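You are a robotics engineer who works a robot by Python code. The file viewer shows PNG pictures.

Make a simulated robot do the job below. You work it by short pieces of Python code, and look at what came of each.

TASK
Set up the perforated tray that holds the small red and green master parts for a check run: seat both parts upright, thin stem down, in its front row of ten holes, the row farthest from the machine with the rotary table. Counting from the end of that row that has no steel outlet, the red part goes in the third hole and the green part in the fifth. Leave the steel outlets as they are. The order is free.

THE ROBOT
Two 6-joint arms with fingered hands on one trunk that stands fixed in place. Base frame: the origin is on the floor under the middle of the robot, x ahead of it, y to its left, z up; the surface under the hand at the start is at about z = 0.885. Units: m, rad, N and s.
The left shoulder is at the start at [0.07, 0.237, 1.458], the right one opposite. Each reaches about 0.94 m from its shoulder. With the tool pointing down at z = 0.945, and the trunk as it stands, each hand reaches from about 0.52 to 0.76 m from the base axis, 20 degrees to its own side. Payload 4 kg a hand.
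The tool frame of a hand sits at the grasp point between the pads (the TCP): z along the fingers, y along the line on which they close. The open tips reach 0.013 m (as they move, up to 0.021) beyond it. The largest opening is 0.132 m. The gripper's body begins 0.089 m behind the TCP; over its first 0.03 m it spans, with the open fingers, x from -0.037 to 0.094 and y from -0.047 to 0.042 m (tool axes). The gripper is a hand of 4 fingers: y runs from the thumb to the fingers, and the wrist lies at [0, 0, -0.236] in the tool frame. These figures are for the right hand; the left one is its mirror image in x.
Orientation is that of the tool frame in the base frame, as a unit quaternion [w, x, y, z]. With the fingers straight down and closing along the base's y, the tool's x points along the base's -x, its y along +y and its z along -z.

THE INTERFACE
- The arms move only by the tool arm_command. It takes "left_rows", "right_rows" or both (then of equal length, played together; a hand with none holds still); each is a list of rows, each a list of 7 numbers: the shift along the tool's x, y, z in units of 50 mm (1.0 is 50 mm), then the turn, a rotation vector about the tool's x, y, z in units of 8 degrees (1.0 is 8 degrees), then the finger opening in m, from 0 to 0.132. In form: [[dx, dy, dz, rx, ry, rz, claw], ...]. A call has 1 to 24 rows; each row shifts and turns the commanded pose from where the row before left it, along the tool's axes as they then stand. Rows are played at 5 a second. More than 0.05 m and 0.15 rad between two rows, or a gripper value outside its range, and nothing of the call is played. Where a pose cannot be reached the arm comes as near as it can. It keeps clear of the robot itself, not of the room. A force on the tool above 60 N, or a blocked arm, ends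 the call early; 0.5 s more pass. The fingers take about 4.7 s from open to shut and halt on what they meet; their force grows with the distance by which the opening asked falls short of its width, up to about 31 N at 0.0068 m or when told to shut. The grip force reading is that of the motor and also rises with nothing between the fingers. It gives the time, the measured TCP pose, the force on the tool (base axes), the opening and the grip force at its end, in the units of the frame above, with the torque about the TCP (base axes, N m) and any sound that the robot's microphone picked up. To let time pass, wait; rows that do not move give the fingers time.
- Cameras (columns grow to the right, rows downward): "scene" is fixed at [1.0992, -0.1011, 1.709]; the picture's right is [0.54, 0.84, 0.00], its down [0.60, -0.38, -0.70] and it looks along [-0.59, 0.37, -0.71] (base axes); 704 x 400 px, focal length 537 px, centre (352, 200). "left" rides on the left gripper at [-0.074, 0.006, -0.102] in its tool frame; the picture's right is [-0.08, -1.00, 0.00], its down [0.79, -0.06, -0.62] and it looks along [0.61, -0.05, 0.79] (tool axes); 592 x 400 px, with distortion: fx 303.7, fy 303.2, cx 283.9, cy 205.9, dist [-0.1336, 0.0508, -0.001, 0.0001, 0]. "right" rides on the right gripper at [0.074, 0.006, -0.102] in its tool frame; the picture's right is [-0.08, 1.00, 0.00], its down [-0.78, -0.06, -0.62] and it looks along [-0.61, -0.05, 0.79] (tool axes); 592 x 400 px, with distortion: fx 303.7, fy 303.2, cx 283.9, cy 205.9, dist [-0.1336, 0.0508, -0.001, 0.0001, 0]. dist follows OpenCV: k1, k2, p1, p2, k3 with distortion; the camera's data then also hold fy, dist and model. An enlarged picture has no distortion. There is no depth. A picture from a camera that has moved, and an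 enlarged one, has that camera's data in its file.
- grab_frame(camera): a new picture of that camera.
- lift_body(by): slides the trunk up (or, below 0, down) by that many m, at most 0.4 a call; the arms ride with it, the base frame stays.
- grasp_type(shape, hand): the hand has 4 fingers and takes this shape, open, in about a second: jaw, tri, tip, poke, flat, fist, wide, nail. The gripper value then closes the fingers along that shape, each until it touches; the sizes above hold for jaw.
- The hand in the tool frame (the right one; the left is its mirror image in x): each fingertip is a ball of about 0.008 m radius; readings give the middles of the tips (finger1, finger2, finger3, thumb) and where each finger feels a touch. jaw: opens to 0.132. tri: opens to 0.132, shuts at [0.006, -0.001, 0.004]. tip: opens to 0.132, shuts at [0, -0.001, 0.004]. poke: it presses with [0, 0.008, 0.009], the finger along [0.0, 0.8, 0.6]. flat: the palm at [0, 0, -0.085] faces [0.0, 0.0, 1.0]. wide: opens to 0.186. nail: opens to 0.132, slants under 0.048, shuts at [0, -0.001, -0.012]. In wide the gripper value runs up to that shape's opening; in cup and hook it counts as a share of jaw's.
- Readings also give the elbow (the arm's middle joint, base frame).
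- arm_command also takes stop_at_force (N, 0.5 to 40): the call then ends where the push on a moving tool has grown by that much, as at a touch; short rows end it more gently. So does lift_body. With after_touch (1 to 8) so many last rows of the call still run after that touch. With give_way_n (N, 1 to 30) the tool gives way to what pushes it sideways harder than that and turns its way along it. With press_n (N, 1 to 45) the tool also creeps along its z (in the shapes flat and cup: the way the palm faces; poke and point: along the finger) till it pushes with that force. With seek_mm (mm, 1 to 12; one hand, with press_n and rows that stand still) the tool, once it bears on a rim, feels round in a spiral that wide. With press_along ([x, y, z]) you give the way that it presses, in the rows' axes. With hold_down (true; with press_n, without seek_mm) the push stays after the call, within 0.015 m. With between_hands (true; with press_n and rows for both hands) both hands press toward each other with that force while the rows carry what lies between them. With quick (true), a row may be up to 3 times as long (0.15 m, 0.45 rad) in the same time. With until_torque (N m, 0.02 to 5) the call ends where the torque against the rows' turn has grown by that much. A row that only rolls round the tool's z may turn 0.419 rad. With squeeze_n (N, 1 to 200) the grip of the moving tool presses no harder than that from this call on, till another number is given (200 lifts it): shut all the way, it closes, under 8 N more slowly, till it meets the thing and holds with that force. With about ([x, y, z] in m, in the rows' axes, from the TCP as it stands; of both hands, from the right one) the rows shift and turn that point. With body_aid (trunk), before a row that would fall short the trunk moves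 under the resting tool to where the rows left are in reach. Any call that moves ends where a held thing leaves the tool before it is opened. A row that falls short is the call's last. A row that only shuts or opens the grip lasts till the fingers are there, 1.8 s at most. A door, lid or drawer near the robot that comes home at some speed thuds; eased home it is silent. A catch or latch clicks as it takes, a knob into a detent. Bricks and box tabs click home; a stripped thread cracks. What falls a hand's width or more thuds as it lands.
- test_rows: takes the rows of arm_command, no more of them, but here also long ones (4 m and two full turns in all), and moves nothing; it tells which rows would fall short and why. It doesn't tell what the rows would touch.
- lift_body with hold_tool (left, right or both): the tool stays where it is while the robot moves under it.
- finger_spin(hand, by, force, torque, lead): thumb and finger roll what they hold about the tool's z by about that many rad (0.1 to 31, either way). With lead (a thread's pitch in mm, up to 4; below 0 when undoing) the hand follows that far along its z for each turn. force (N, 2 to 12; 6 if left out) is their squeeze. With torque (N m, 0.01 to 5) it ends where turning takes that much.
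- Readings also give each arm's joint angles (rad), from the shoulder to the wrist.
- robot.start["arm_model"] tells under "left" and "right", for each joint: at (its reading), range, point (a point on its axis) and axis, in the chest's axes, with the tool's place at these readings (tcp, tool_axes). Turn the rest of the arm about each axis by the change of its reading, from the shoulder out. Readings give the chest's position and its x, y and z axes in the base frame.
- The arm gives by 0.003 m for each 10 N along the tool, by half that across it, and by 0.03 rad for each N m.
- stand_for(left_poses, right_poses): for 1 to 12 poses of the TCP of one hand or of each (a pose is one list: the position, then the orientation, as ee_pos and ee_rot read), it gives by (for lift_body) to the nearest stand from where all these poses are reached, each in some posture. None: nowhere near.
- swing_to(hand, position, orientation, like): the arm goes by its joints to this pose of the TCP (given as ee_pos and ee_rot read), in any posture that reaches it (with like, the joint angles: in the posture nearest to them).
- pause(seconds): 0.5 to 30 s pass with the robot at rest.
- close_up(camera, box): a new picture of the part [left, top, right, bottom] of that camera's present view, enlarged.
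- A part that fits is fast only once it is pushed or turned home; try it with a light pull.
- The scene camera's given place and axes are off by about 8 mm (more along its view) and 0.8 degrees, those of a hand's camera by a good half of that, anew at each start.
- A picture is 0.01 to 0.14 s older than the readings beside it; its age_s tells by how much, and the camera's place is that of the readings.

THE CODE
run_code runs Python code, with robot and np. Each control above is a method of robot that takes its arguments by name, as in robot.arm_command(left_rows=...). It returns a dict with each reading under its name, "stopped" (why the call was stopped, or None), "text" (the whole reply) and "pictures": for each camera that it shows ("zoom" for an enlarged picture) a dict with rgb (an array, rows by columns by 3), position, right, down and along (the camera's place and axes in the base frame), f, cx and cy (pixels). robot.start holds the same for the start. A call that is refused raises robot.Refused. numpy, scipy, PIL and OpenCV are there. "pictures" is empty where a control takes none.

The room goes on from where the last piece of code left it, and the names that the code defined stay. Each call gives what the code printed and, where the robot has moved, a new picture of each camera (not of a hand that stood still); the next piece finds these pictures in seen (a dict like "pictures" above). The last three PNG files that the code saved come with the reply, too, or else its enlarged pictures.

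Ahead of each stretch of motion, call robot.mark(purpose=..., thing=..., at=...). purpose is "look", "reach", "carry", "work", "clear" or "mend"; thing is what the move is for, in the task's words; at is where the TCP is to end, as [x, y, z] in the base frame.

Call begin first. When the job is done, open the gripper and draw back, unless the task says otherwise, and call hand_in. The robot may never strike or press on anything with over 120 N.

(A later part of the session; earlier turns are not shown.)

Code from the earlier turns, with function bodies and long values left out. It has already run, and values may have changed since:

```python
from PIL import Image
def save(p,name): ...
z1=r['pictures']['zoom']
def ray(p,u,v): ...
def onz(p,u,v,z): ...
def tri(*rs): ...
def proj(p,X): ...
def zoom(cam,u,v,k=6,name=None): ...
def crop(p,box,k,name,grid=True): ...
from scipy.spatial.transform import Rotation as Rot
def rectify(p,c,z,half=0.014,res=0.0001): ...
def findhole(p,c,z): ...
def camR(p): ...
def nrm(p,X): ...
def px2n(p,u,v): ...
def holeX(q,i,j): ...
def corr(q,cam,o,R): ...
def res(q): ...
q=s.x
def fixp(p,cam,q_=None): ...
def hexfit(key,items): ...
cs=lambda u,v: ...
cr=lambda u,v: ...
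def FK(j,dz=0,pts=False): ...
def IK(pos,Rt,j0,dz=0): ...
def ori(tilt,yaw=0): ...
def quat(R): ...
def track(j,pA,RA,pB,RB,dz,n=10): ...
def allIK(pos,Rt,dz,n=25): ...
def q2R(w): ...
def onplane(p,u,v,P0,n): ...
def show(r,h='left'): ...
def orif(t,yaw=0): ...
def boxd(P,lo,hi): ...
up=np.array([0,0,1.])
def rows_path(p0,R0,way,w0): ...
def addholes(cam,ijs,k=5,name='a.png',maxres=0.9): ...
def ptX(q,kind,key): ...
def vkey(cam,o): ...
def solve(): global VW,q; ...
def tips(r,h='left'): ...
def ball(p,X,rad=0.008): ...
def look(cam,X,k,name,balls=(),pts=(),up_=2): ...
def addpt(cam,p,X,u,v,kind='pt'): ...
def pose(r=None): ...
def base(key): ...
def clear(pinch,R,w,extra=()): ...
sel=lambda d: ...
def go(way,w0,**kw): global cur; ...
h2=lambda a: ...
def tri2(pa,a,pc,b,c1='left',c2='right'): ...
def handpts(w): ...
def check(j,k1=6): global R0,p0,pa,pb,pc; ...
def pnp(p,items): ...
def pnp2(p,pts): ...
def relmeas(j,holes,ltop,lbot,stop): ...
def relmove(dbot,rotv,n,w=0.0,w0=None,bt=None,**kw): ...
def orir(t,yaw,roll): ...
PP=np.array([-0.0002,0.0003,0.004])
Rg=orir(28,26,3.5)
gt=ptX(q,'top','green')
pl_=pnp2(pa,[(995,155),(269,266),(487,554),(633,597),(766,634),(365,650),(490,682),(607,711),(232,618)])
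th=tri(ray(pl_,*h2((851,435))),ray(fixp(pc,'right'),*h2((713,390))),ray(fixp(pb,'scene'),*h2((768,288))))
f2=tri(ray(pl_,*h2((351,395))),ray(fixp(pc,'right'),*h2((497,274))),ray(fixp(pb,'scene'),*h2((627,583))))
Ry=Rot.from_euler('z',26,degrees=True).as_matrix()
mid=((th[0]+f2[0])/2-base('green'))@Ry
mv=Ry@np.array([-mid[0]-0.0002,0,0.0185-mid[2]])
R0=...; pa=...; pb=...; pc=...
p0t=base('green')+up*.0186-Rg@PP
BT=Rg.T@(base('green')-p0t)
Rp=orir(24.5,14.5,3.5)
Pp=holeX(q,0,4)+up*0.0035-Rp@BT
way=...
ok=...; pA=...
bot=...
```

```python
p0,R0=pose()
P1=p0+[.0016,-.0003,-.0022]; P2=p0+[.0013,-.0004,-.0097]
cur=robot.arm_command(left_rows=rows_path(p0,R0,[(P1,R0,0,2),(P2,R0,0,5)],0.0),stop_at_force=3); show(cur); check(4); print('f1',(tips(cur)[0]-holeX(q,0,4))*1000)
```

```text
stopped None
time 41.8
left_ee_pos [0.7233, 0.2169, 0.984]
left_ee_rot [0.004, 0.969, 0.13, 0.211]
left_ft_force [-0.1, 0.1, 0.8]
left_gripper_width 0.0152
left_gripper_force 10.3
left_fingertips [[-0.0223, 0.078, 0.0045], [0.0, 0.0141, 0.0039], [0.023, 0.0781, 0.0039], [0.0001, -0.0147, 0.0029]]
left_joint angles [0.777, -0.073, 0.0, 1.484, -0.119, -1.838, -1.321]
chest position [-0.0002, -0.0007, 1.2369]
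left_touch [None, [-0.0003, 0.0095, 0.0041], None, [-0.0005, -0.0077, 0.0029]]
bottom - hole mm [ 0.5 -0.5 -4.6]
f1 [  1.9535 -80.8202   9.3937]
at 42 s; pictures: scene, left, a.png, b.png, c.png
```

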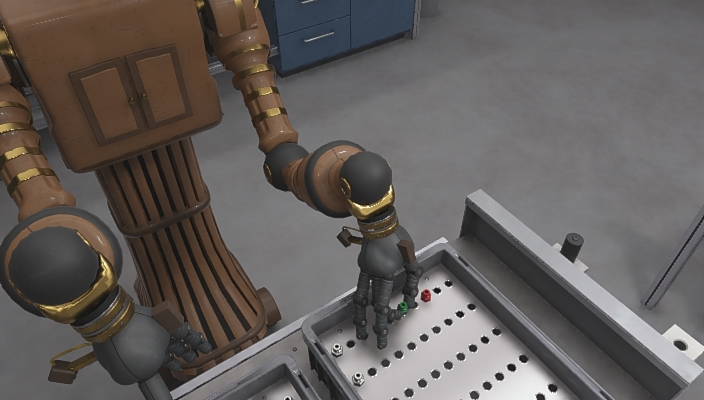

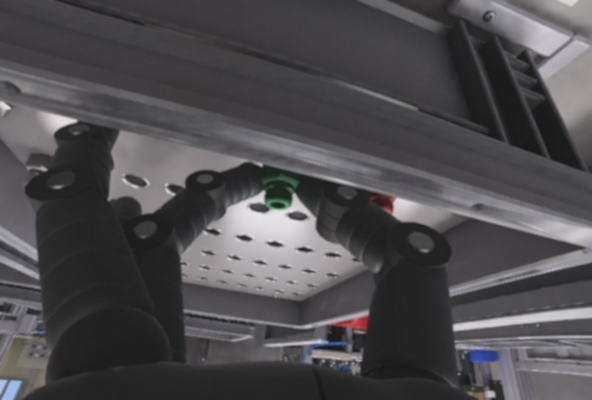

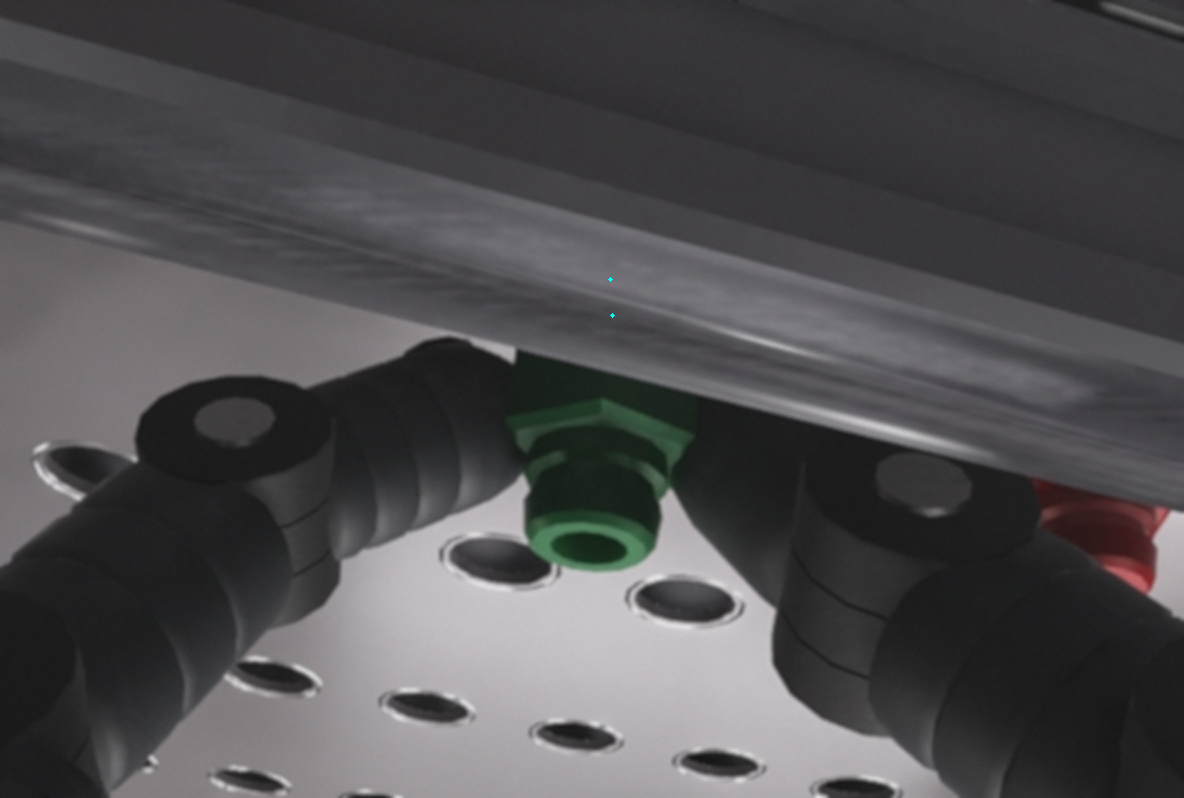

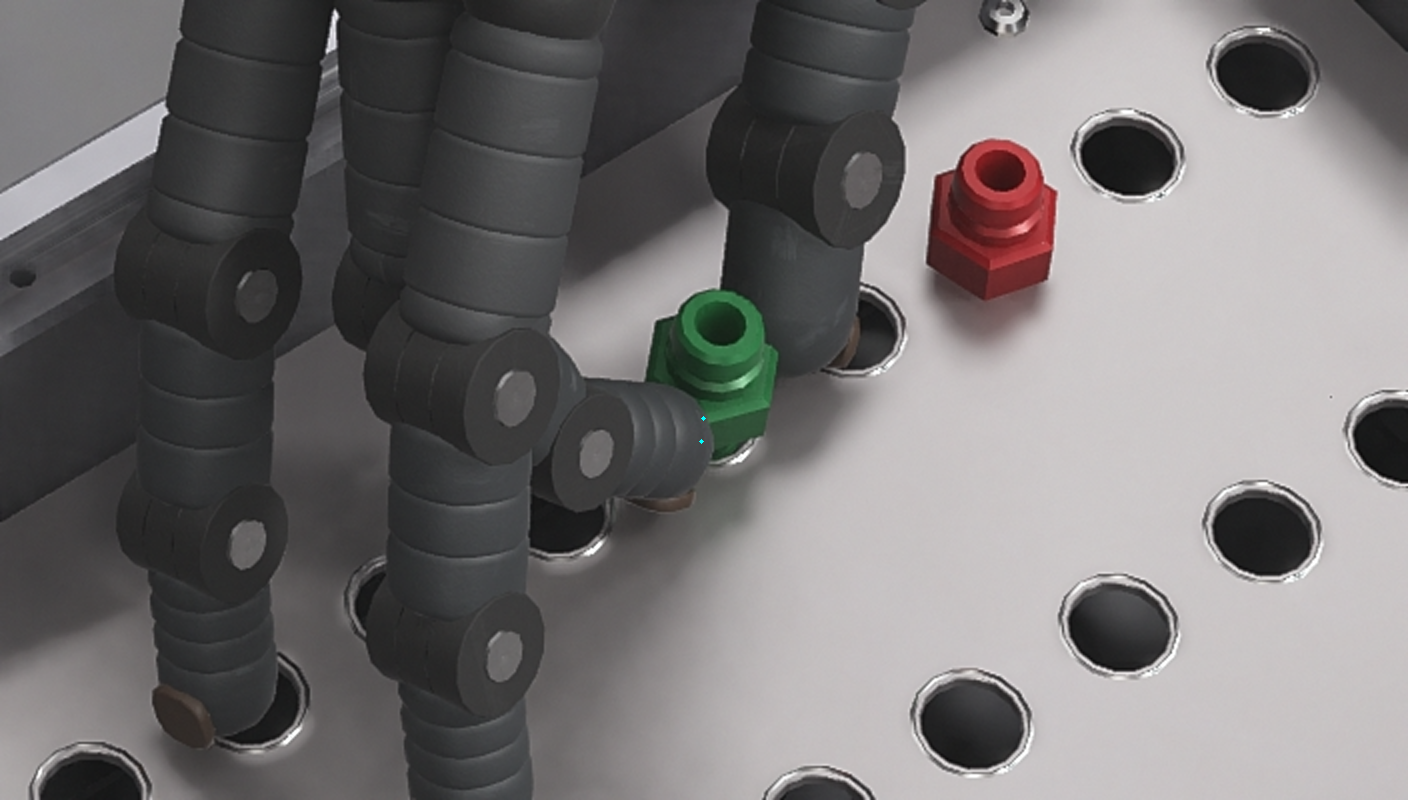

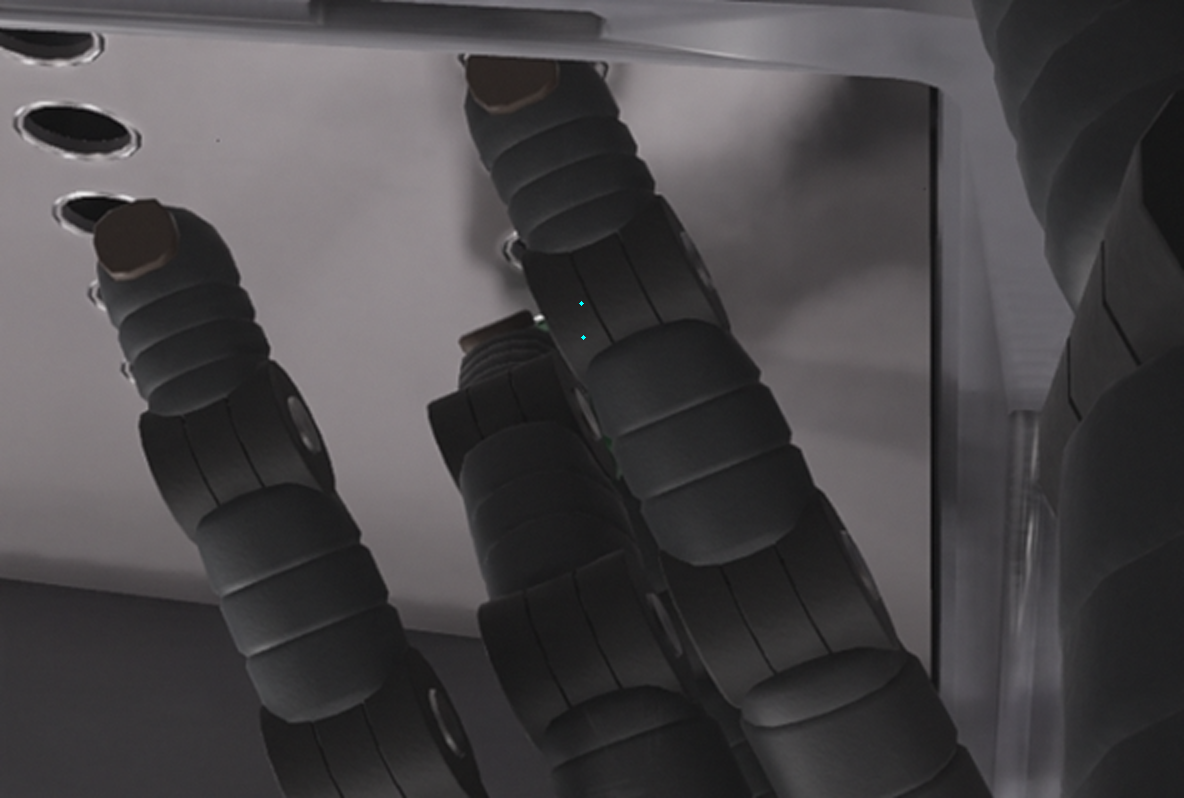

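```python
p0,R0=pose(); robot.mark(purpose='clear',thing='green master part',at=p0.tolist())
cur=robot.arm_command(left_rows=[[0,0,0,0,0,0,0.028]]*2); show(cur)
p0,R0=pose(); Hc=holeX(q,0,4)
pa=look('left',Hc+up*.01,2.5,'a.png',pts=[Hc+up*.0173]); pb=look('scene',Hc+up*.01,6,'b.png',pts=[Hc+up*.0173,holeX(q,0,2)+up*.0173])
```

```text
stopped None
time 43.5
left_ee_pos [0.7232, 0.2171, 0.9841]
left_ee_rot [0.004, 0.969, 0.13, 0.211]
left_ft_force [0.0, -0.2, -0.1]
left_gripper_width 0.0283
left_gripper_force 0.1
left_fingertips [[-0.0222, 0.1012, -0.0107], [-0.0009, 0.0227, 0.0043], [0.0234, 0.1017, -0.0115], [0.0003, -0.0232, 0.0024]]
left_joint angles [0.777, -0.073, 0.0, 1.484, -0.119, -1.838, -1.321]
chest position [-0.0003, -0.0007, 1.2369]
at 44 s; pictures: scene, left, a.png, b.png
```

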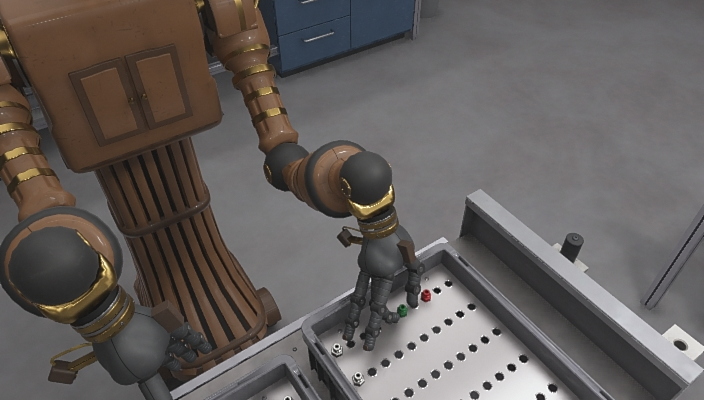

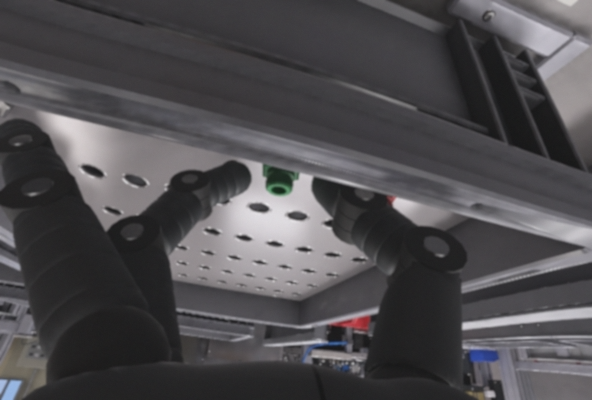

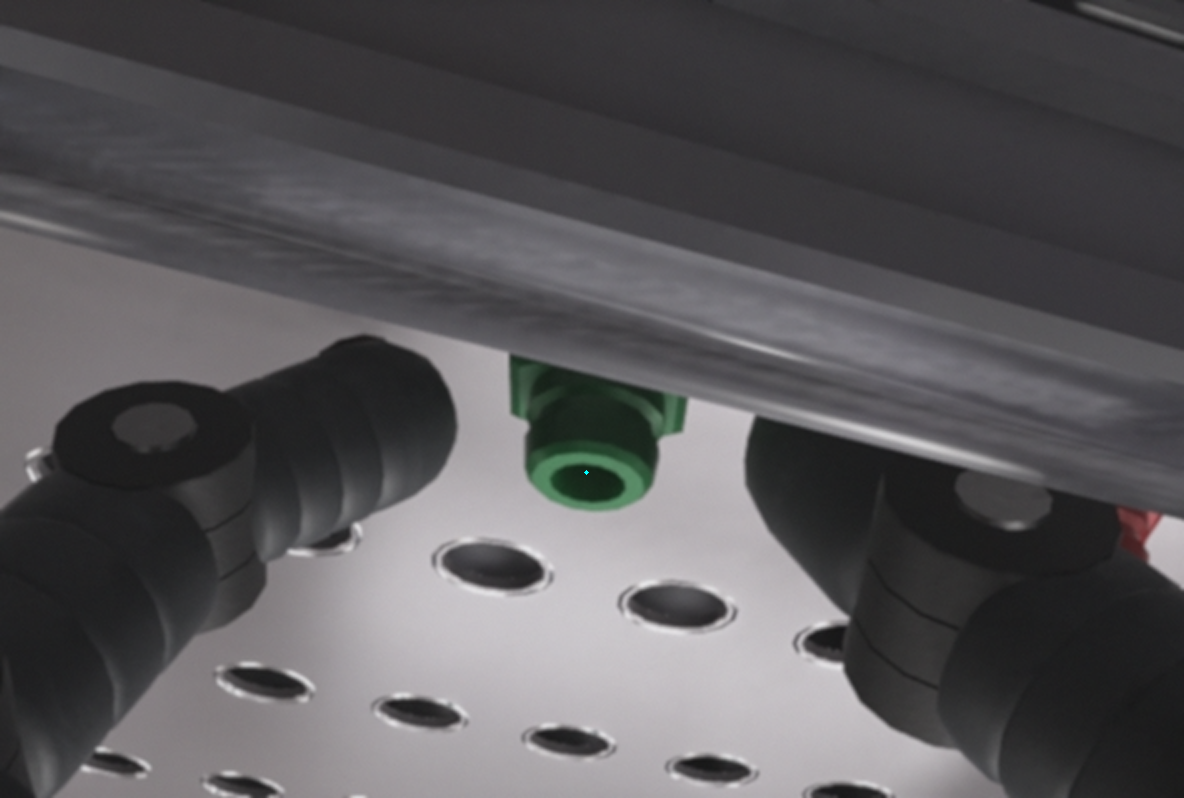

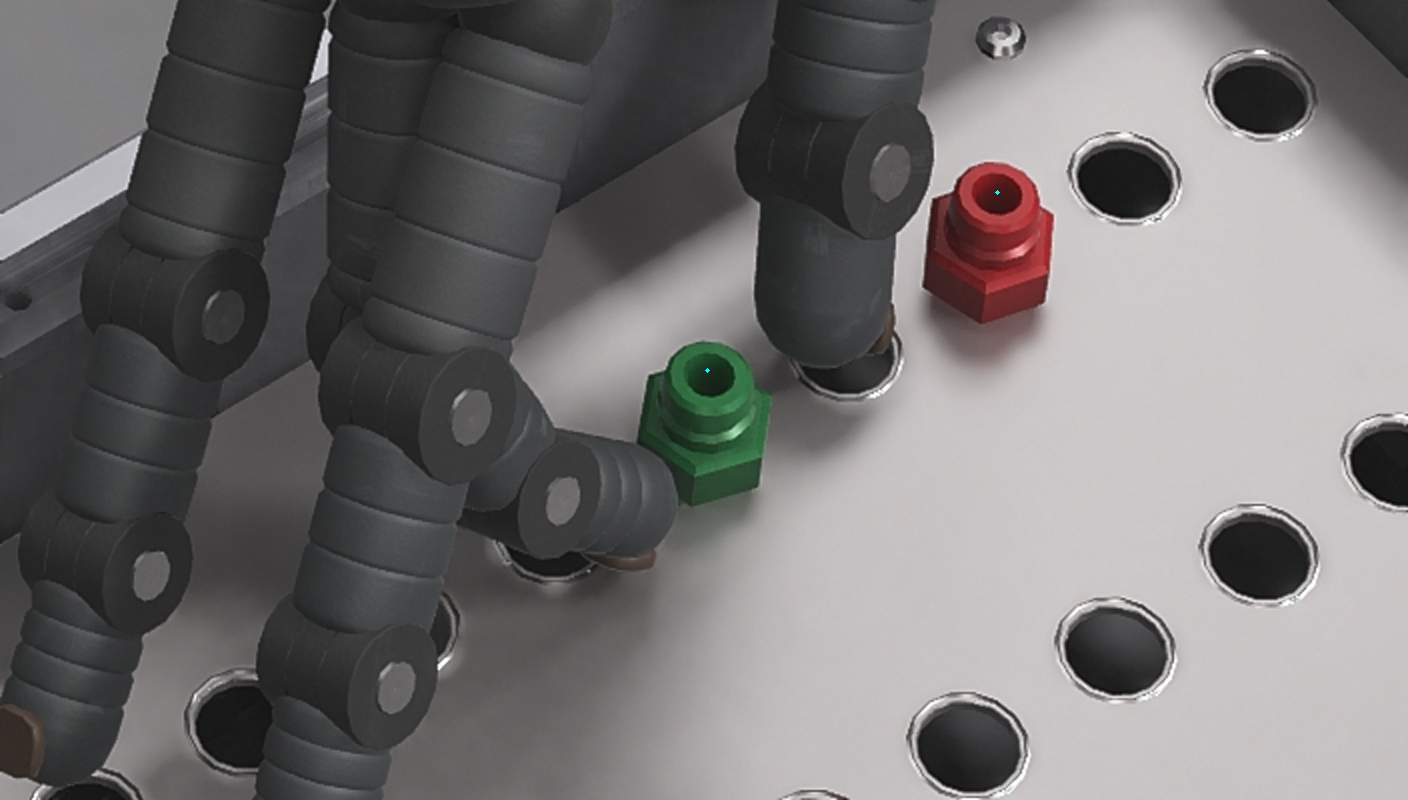

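```python
p0,R0=pose(); Pe=p0+[-.005,0,.17]
robot.mark(purpose='clear',thing='green master part',at=Pe.tolist())
go([(p0+[.0005,0,.012],R0,.028,2),(p0+[.001,0,.045],orir(25.5,14.5,3.5),.028,3),(Pe,orir(40,14.5,3.5),.085,10)],.028)
g=holeX(q,0,4)+up*.0173; r_=holeX(q,0,2)+up*.0173
pa=robot.close_up(camera='scene',box=[290,220,610,400])['pictures']['zoom']; Image.fromarray(np.vstack([z1['rgb'],pa['rgb']])).save('a.png')
pb=look('scene',holeX(q,0,4)+[0,-.012,.005],4.5,'b.png',pts=[g,r_,holeX(q,0,9)+up*.0173]); pc=look('right',(g+r_)/2,6,'c.png',pts=[g,r_])
```

```text
stopped None
time 47.1
left_ee_pos [0.7186, 0.2175, 1.153]
left_ee_rot [-0.013, 0.931, 0.126, 0.342]
left_ft_force [0.2, 0.2, -0.3]
left_gripper_width 0.0819
left_gripper_force 0.1
left_fingertips [[-0.0223, 0.0996, -0.0103], [-0.0001, 0.0499, 0.0058], [0.0234, 0.1017, -0.0115], [0.0, -0.0527, 0.0026]]
left_joint angles [0.932, -0.133, 0.0, 1.698, -0.26, -1.93, -1.401]
chest position [-0.0003, -0.0005, 1.2368]
err mm [ 0.4  0.4 -1.1] deg [-0.08  0.08 -0.38]
at 47 s; pictures: scene, left, a.png, b.png, c.png
```

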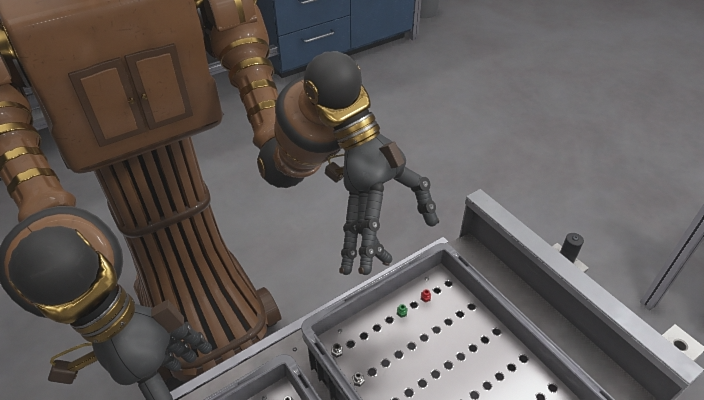

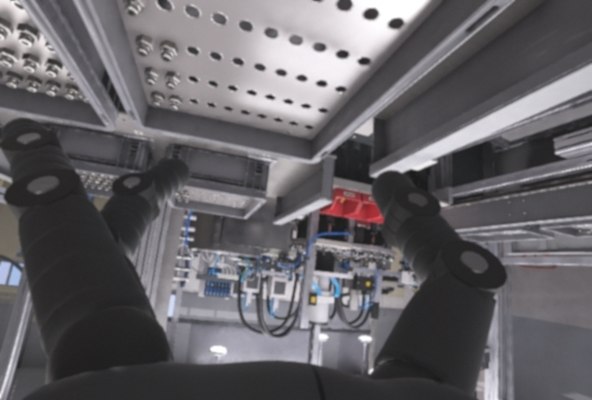

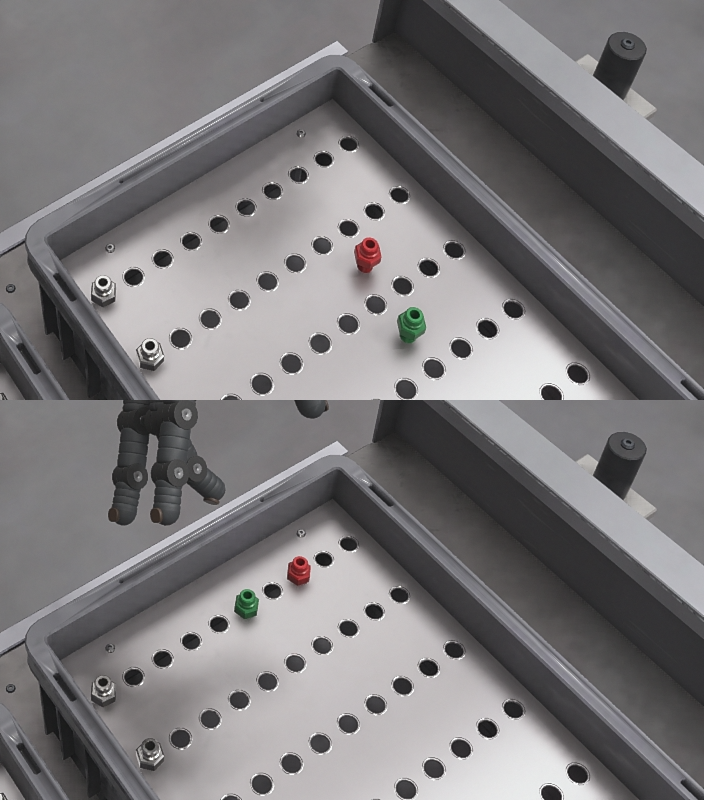

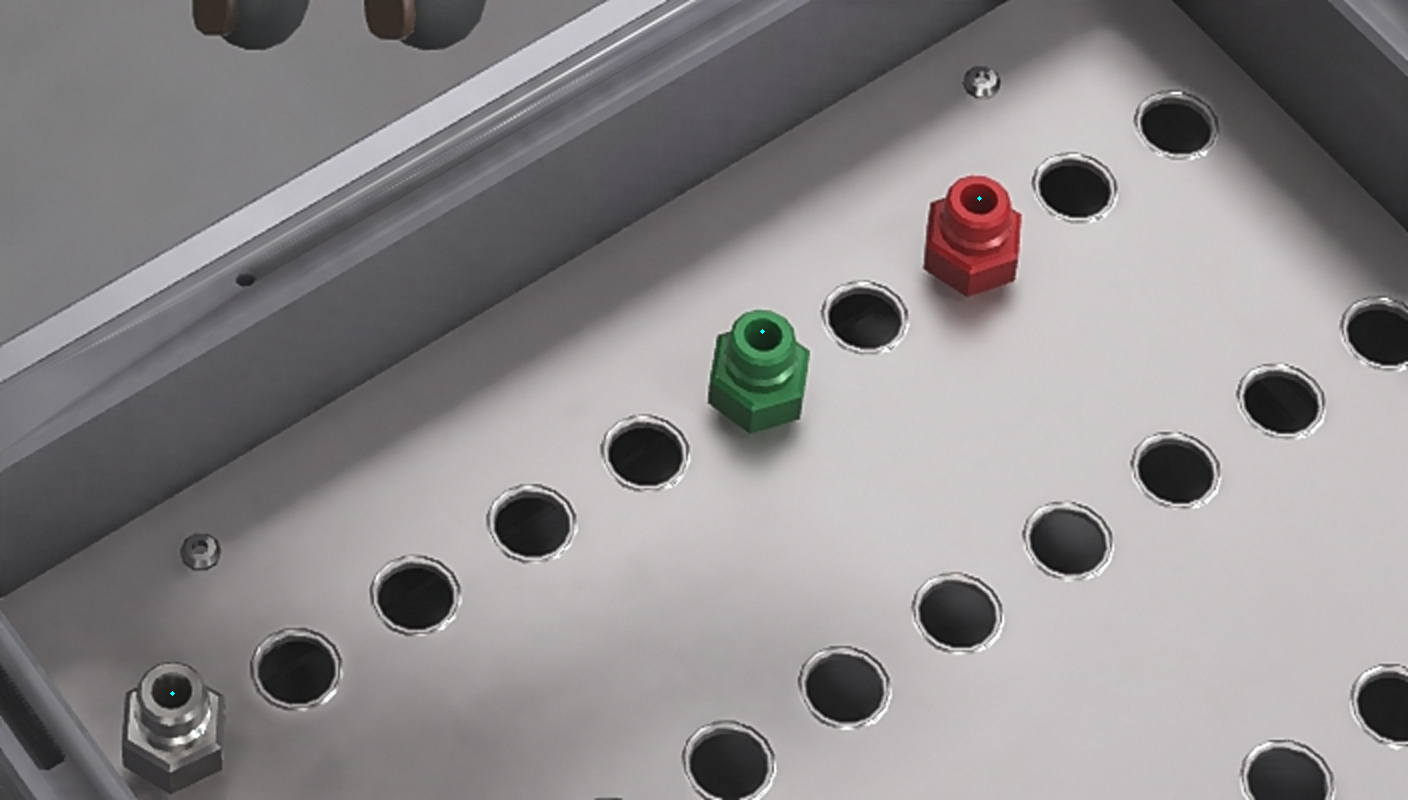

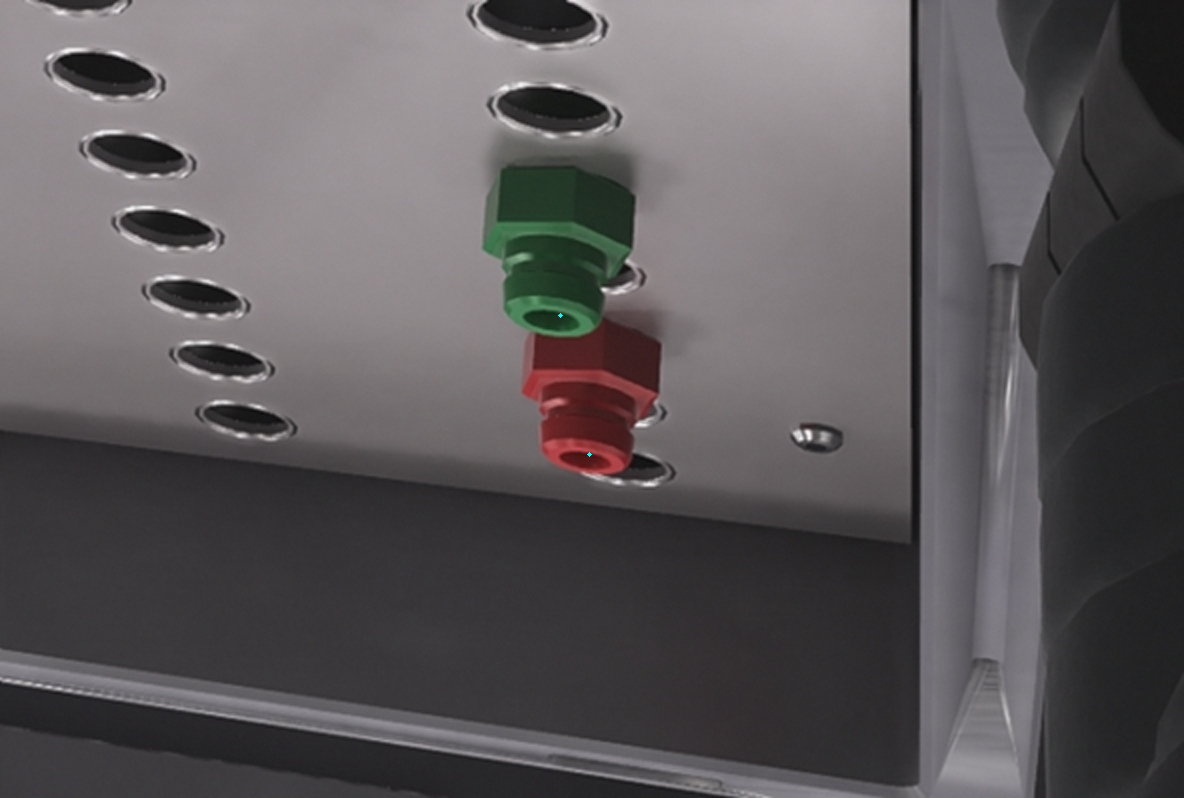

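Request:
hand_in()

```text
Handed in.
```

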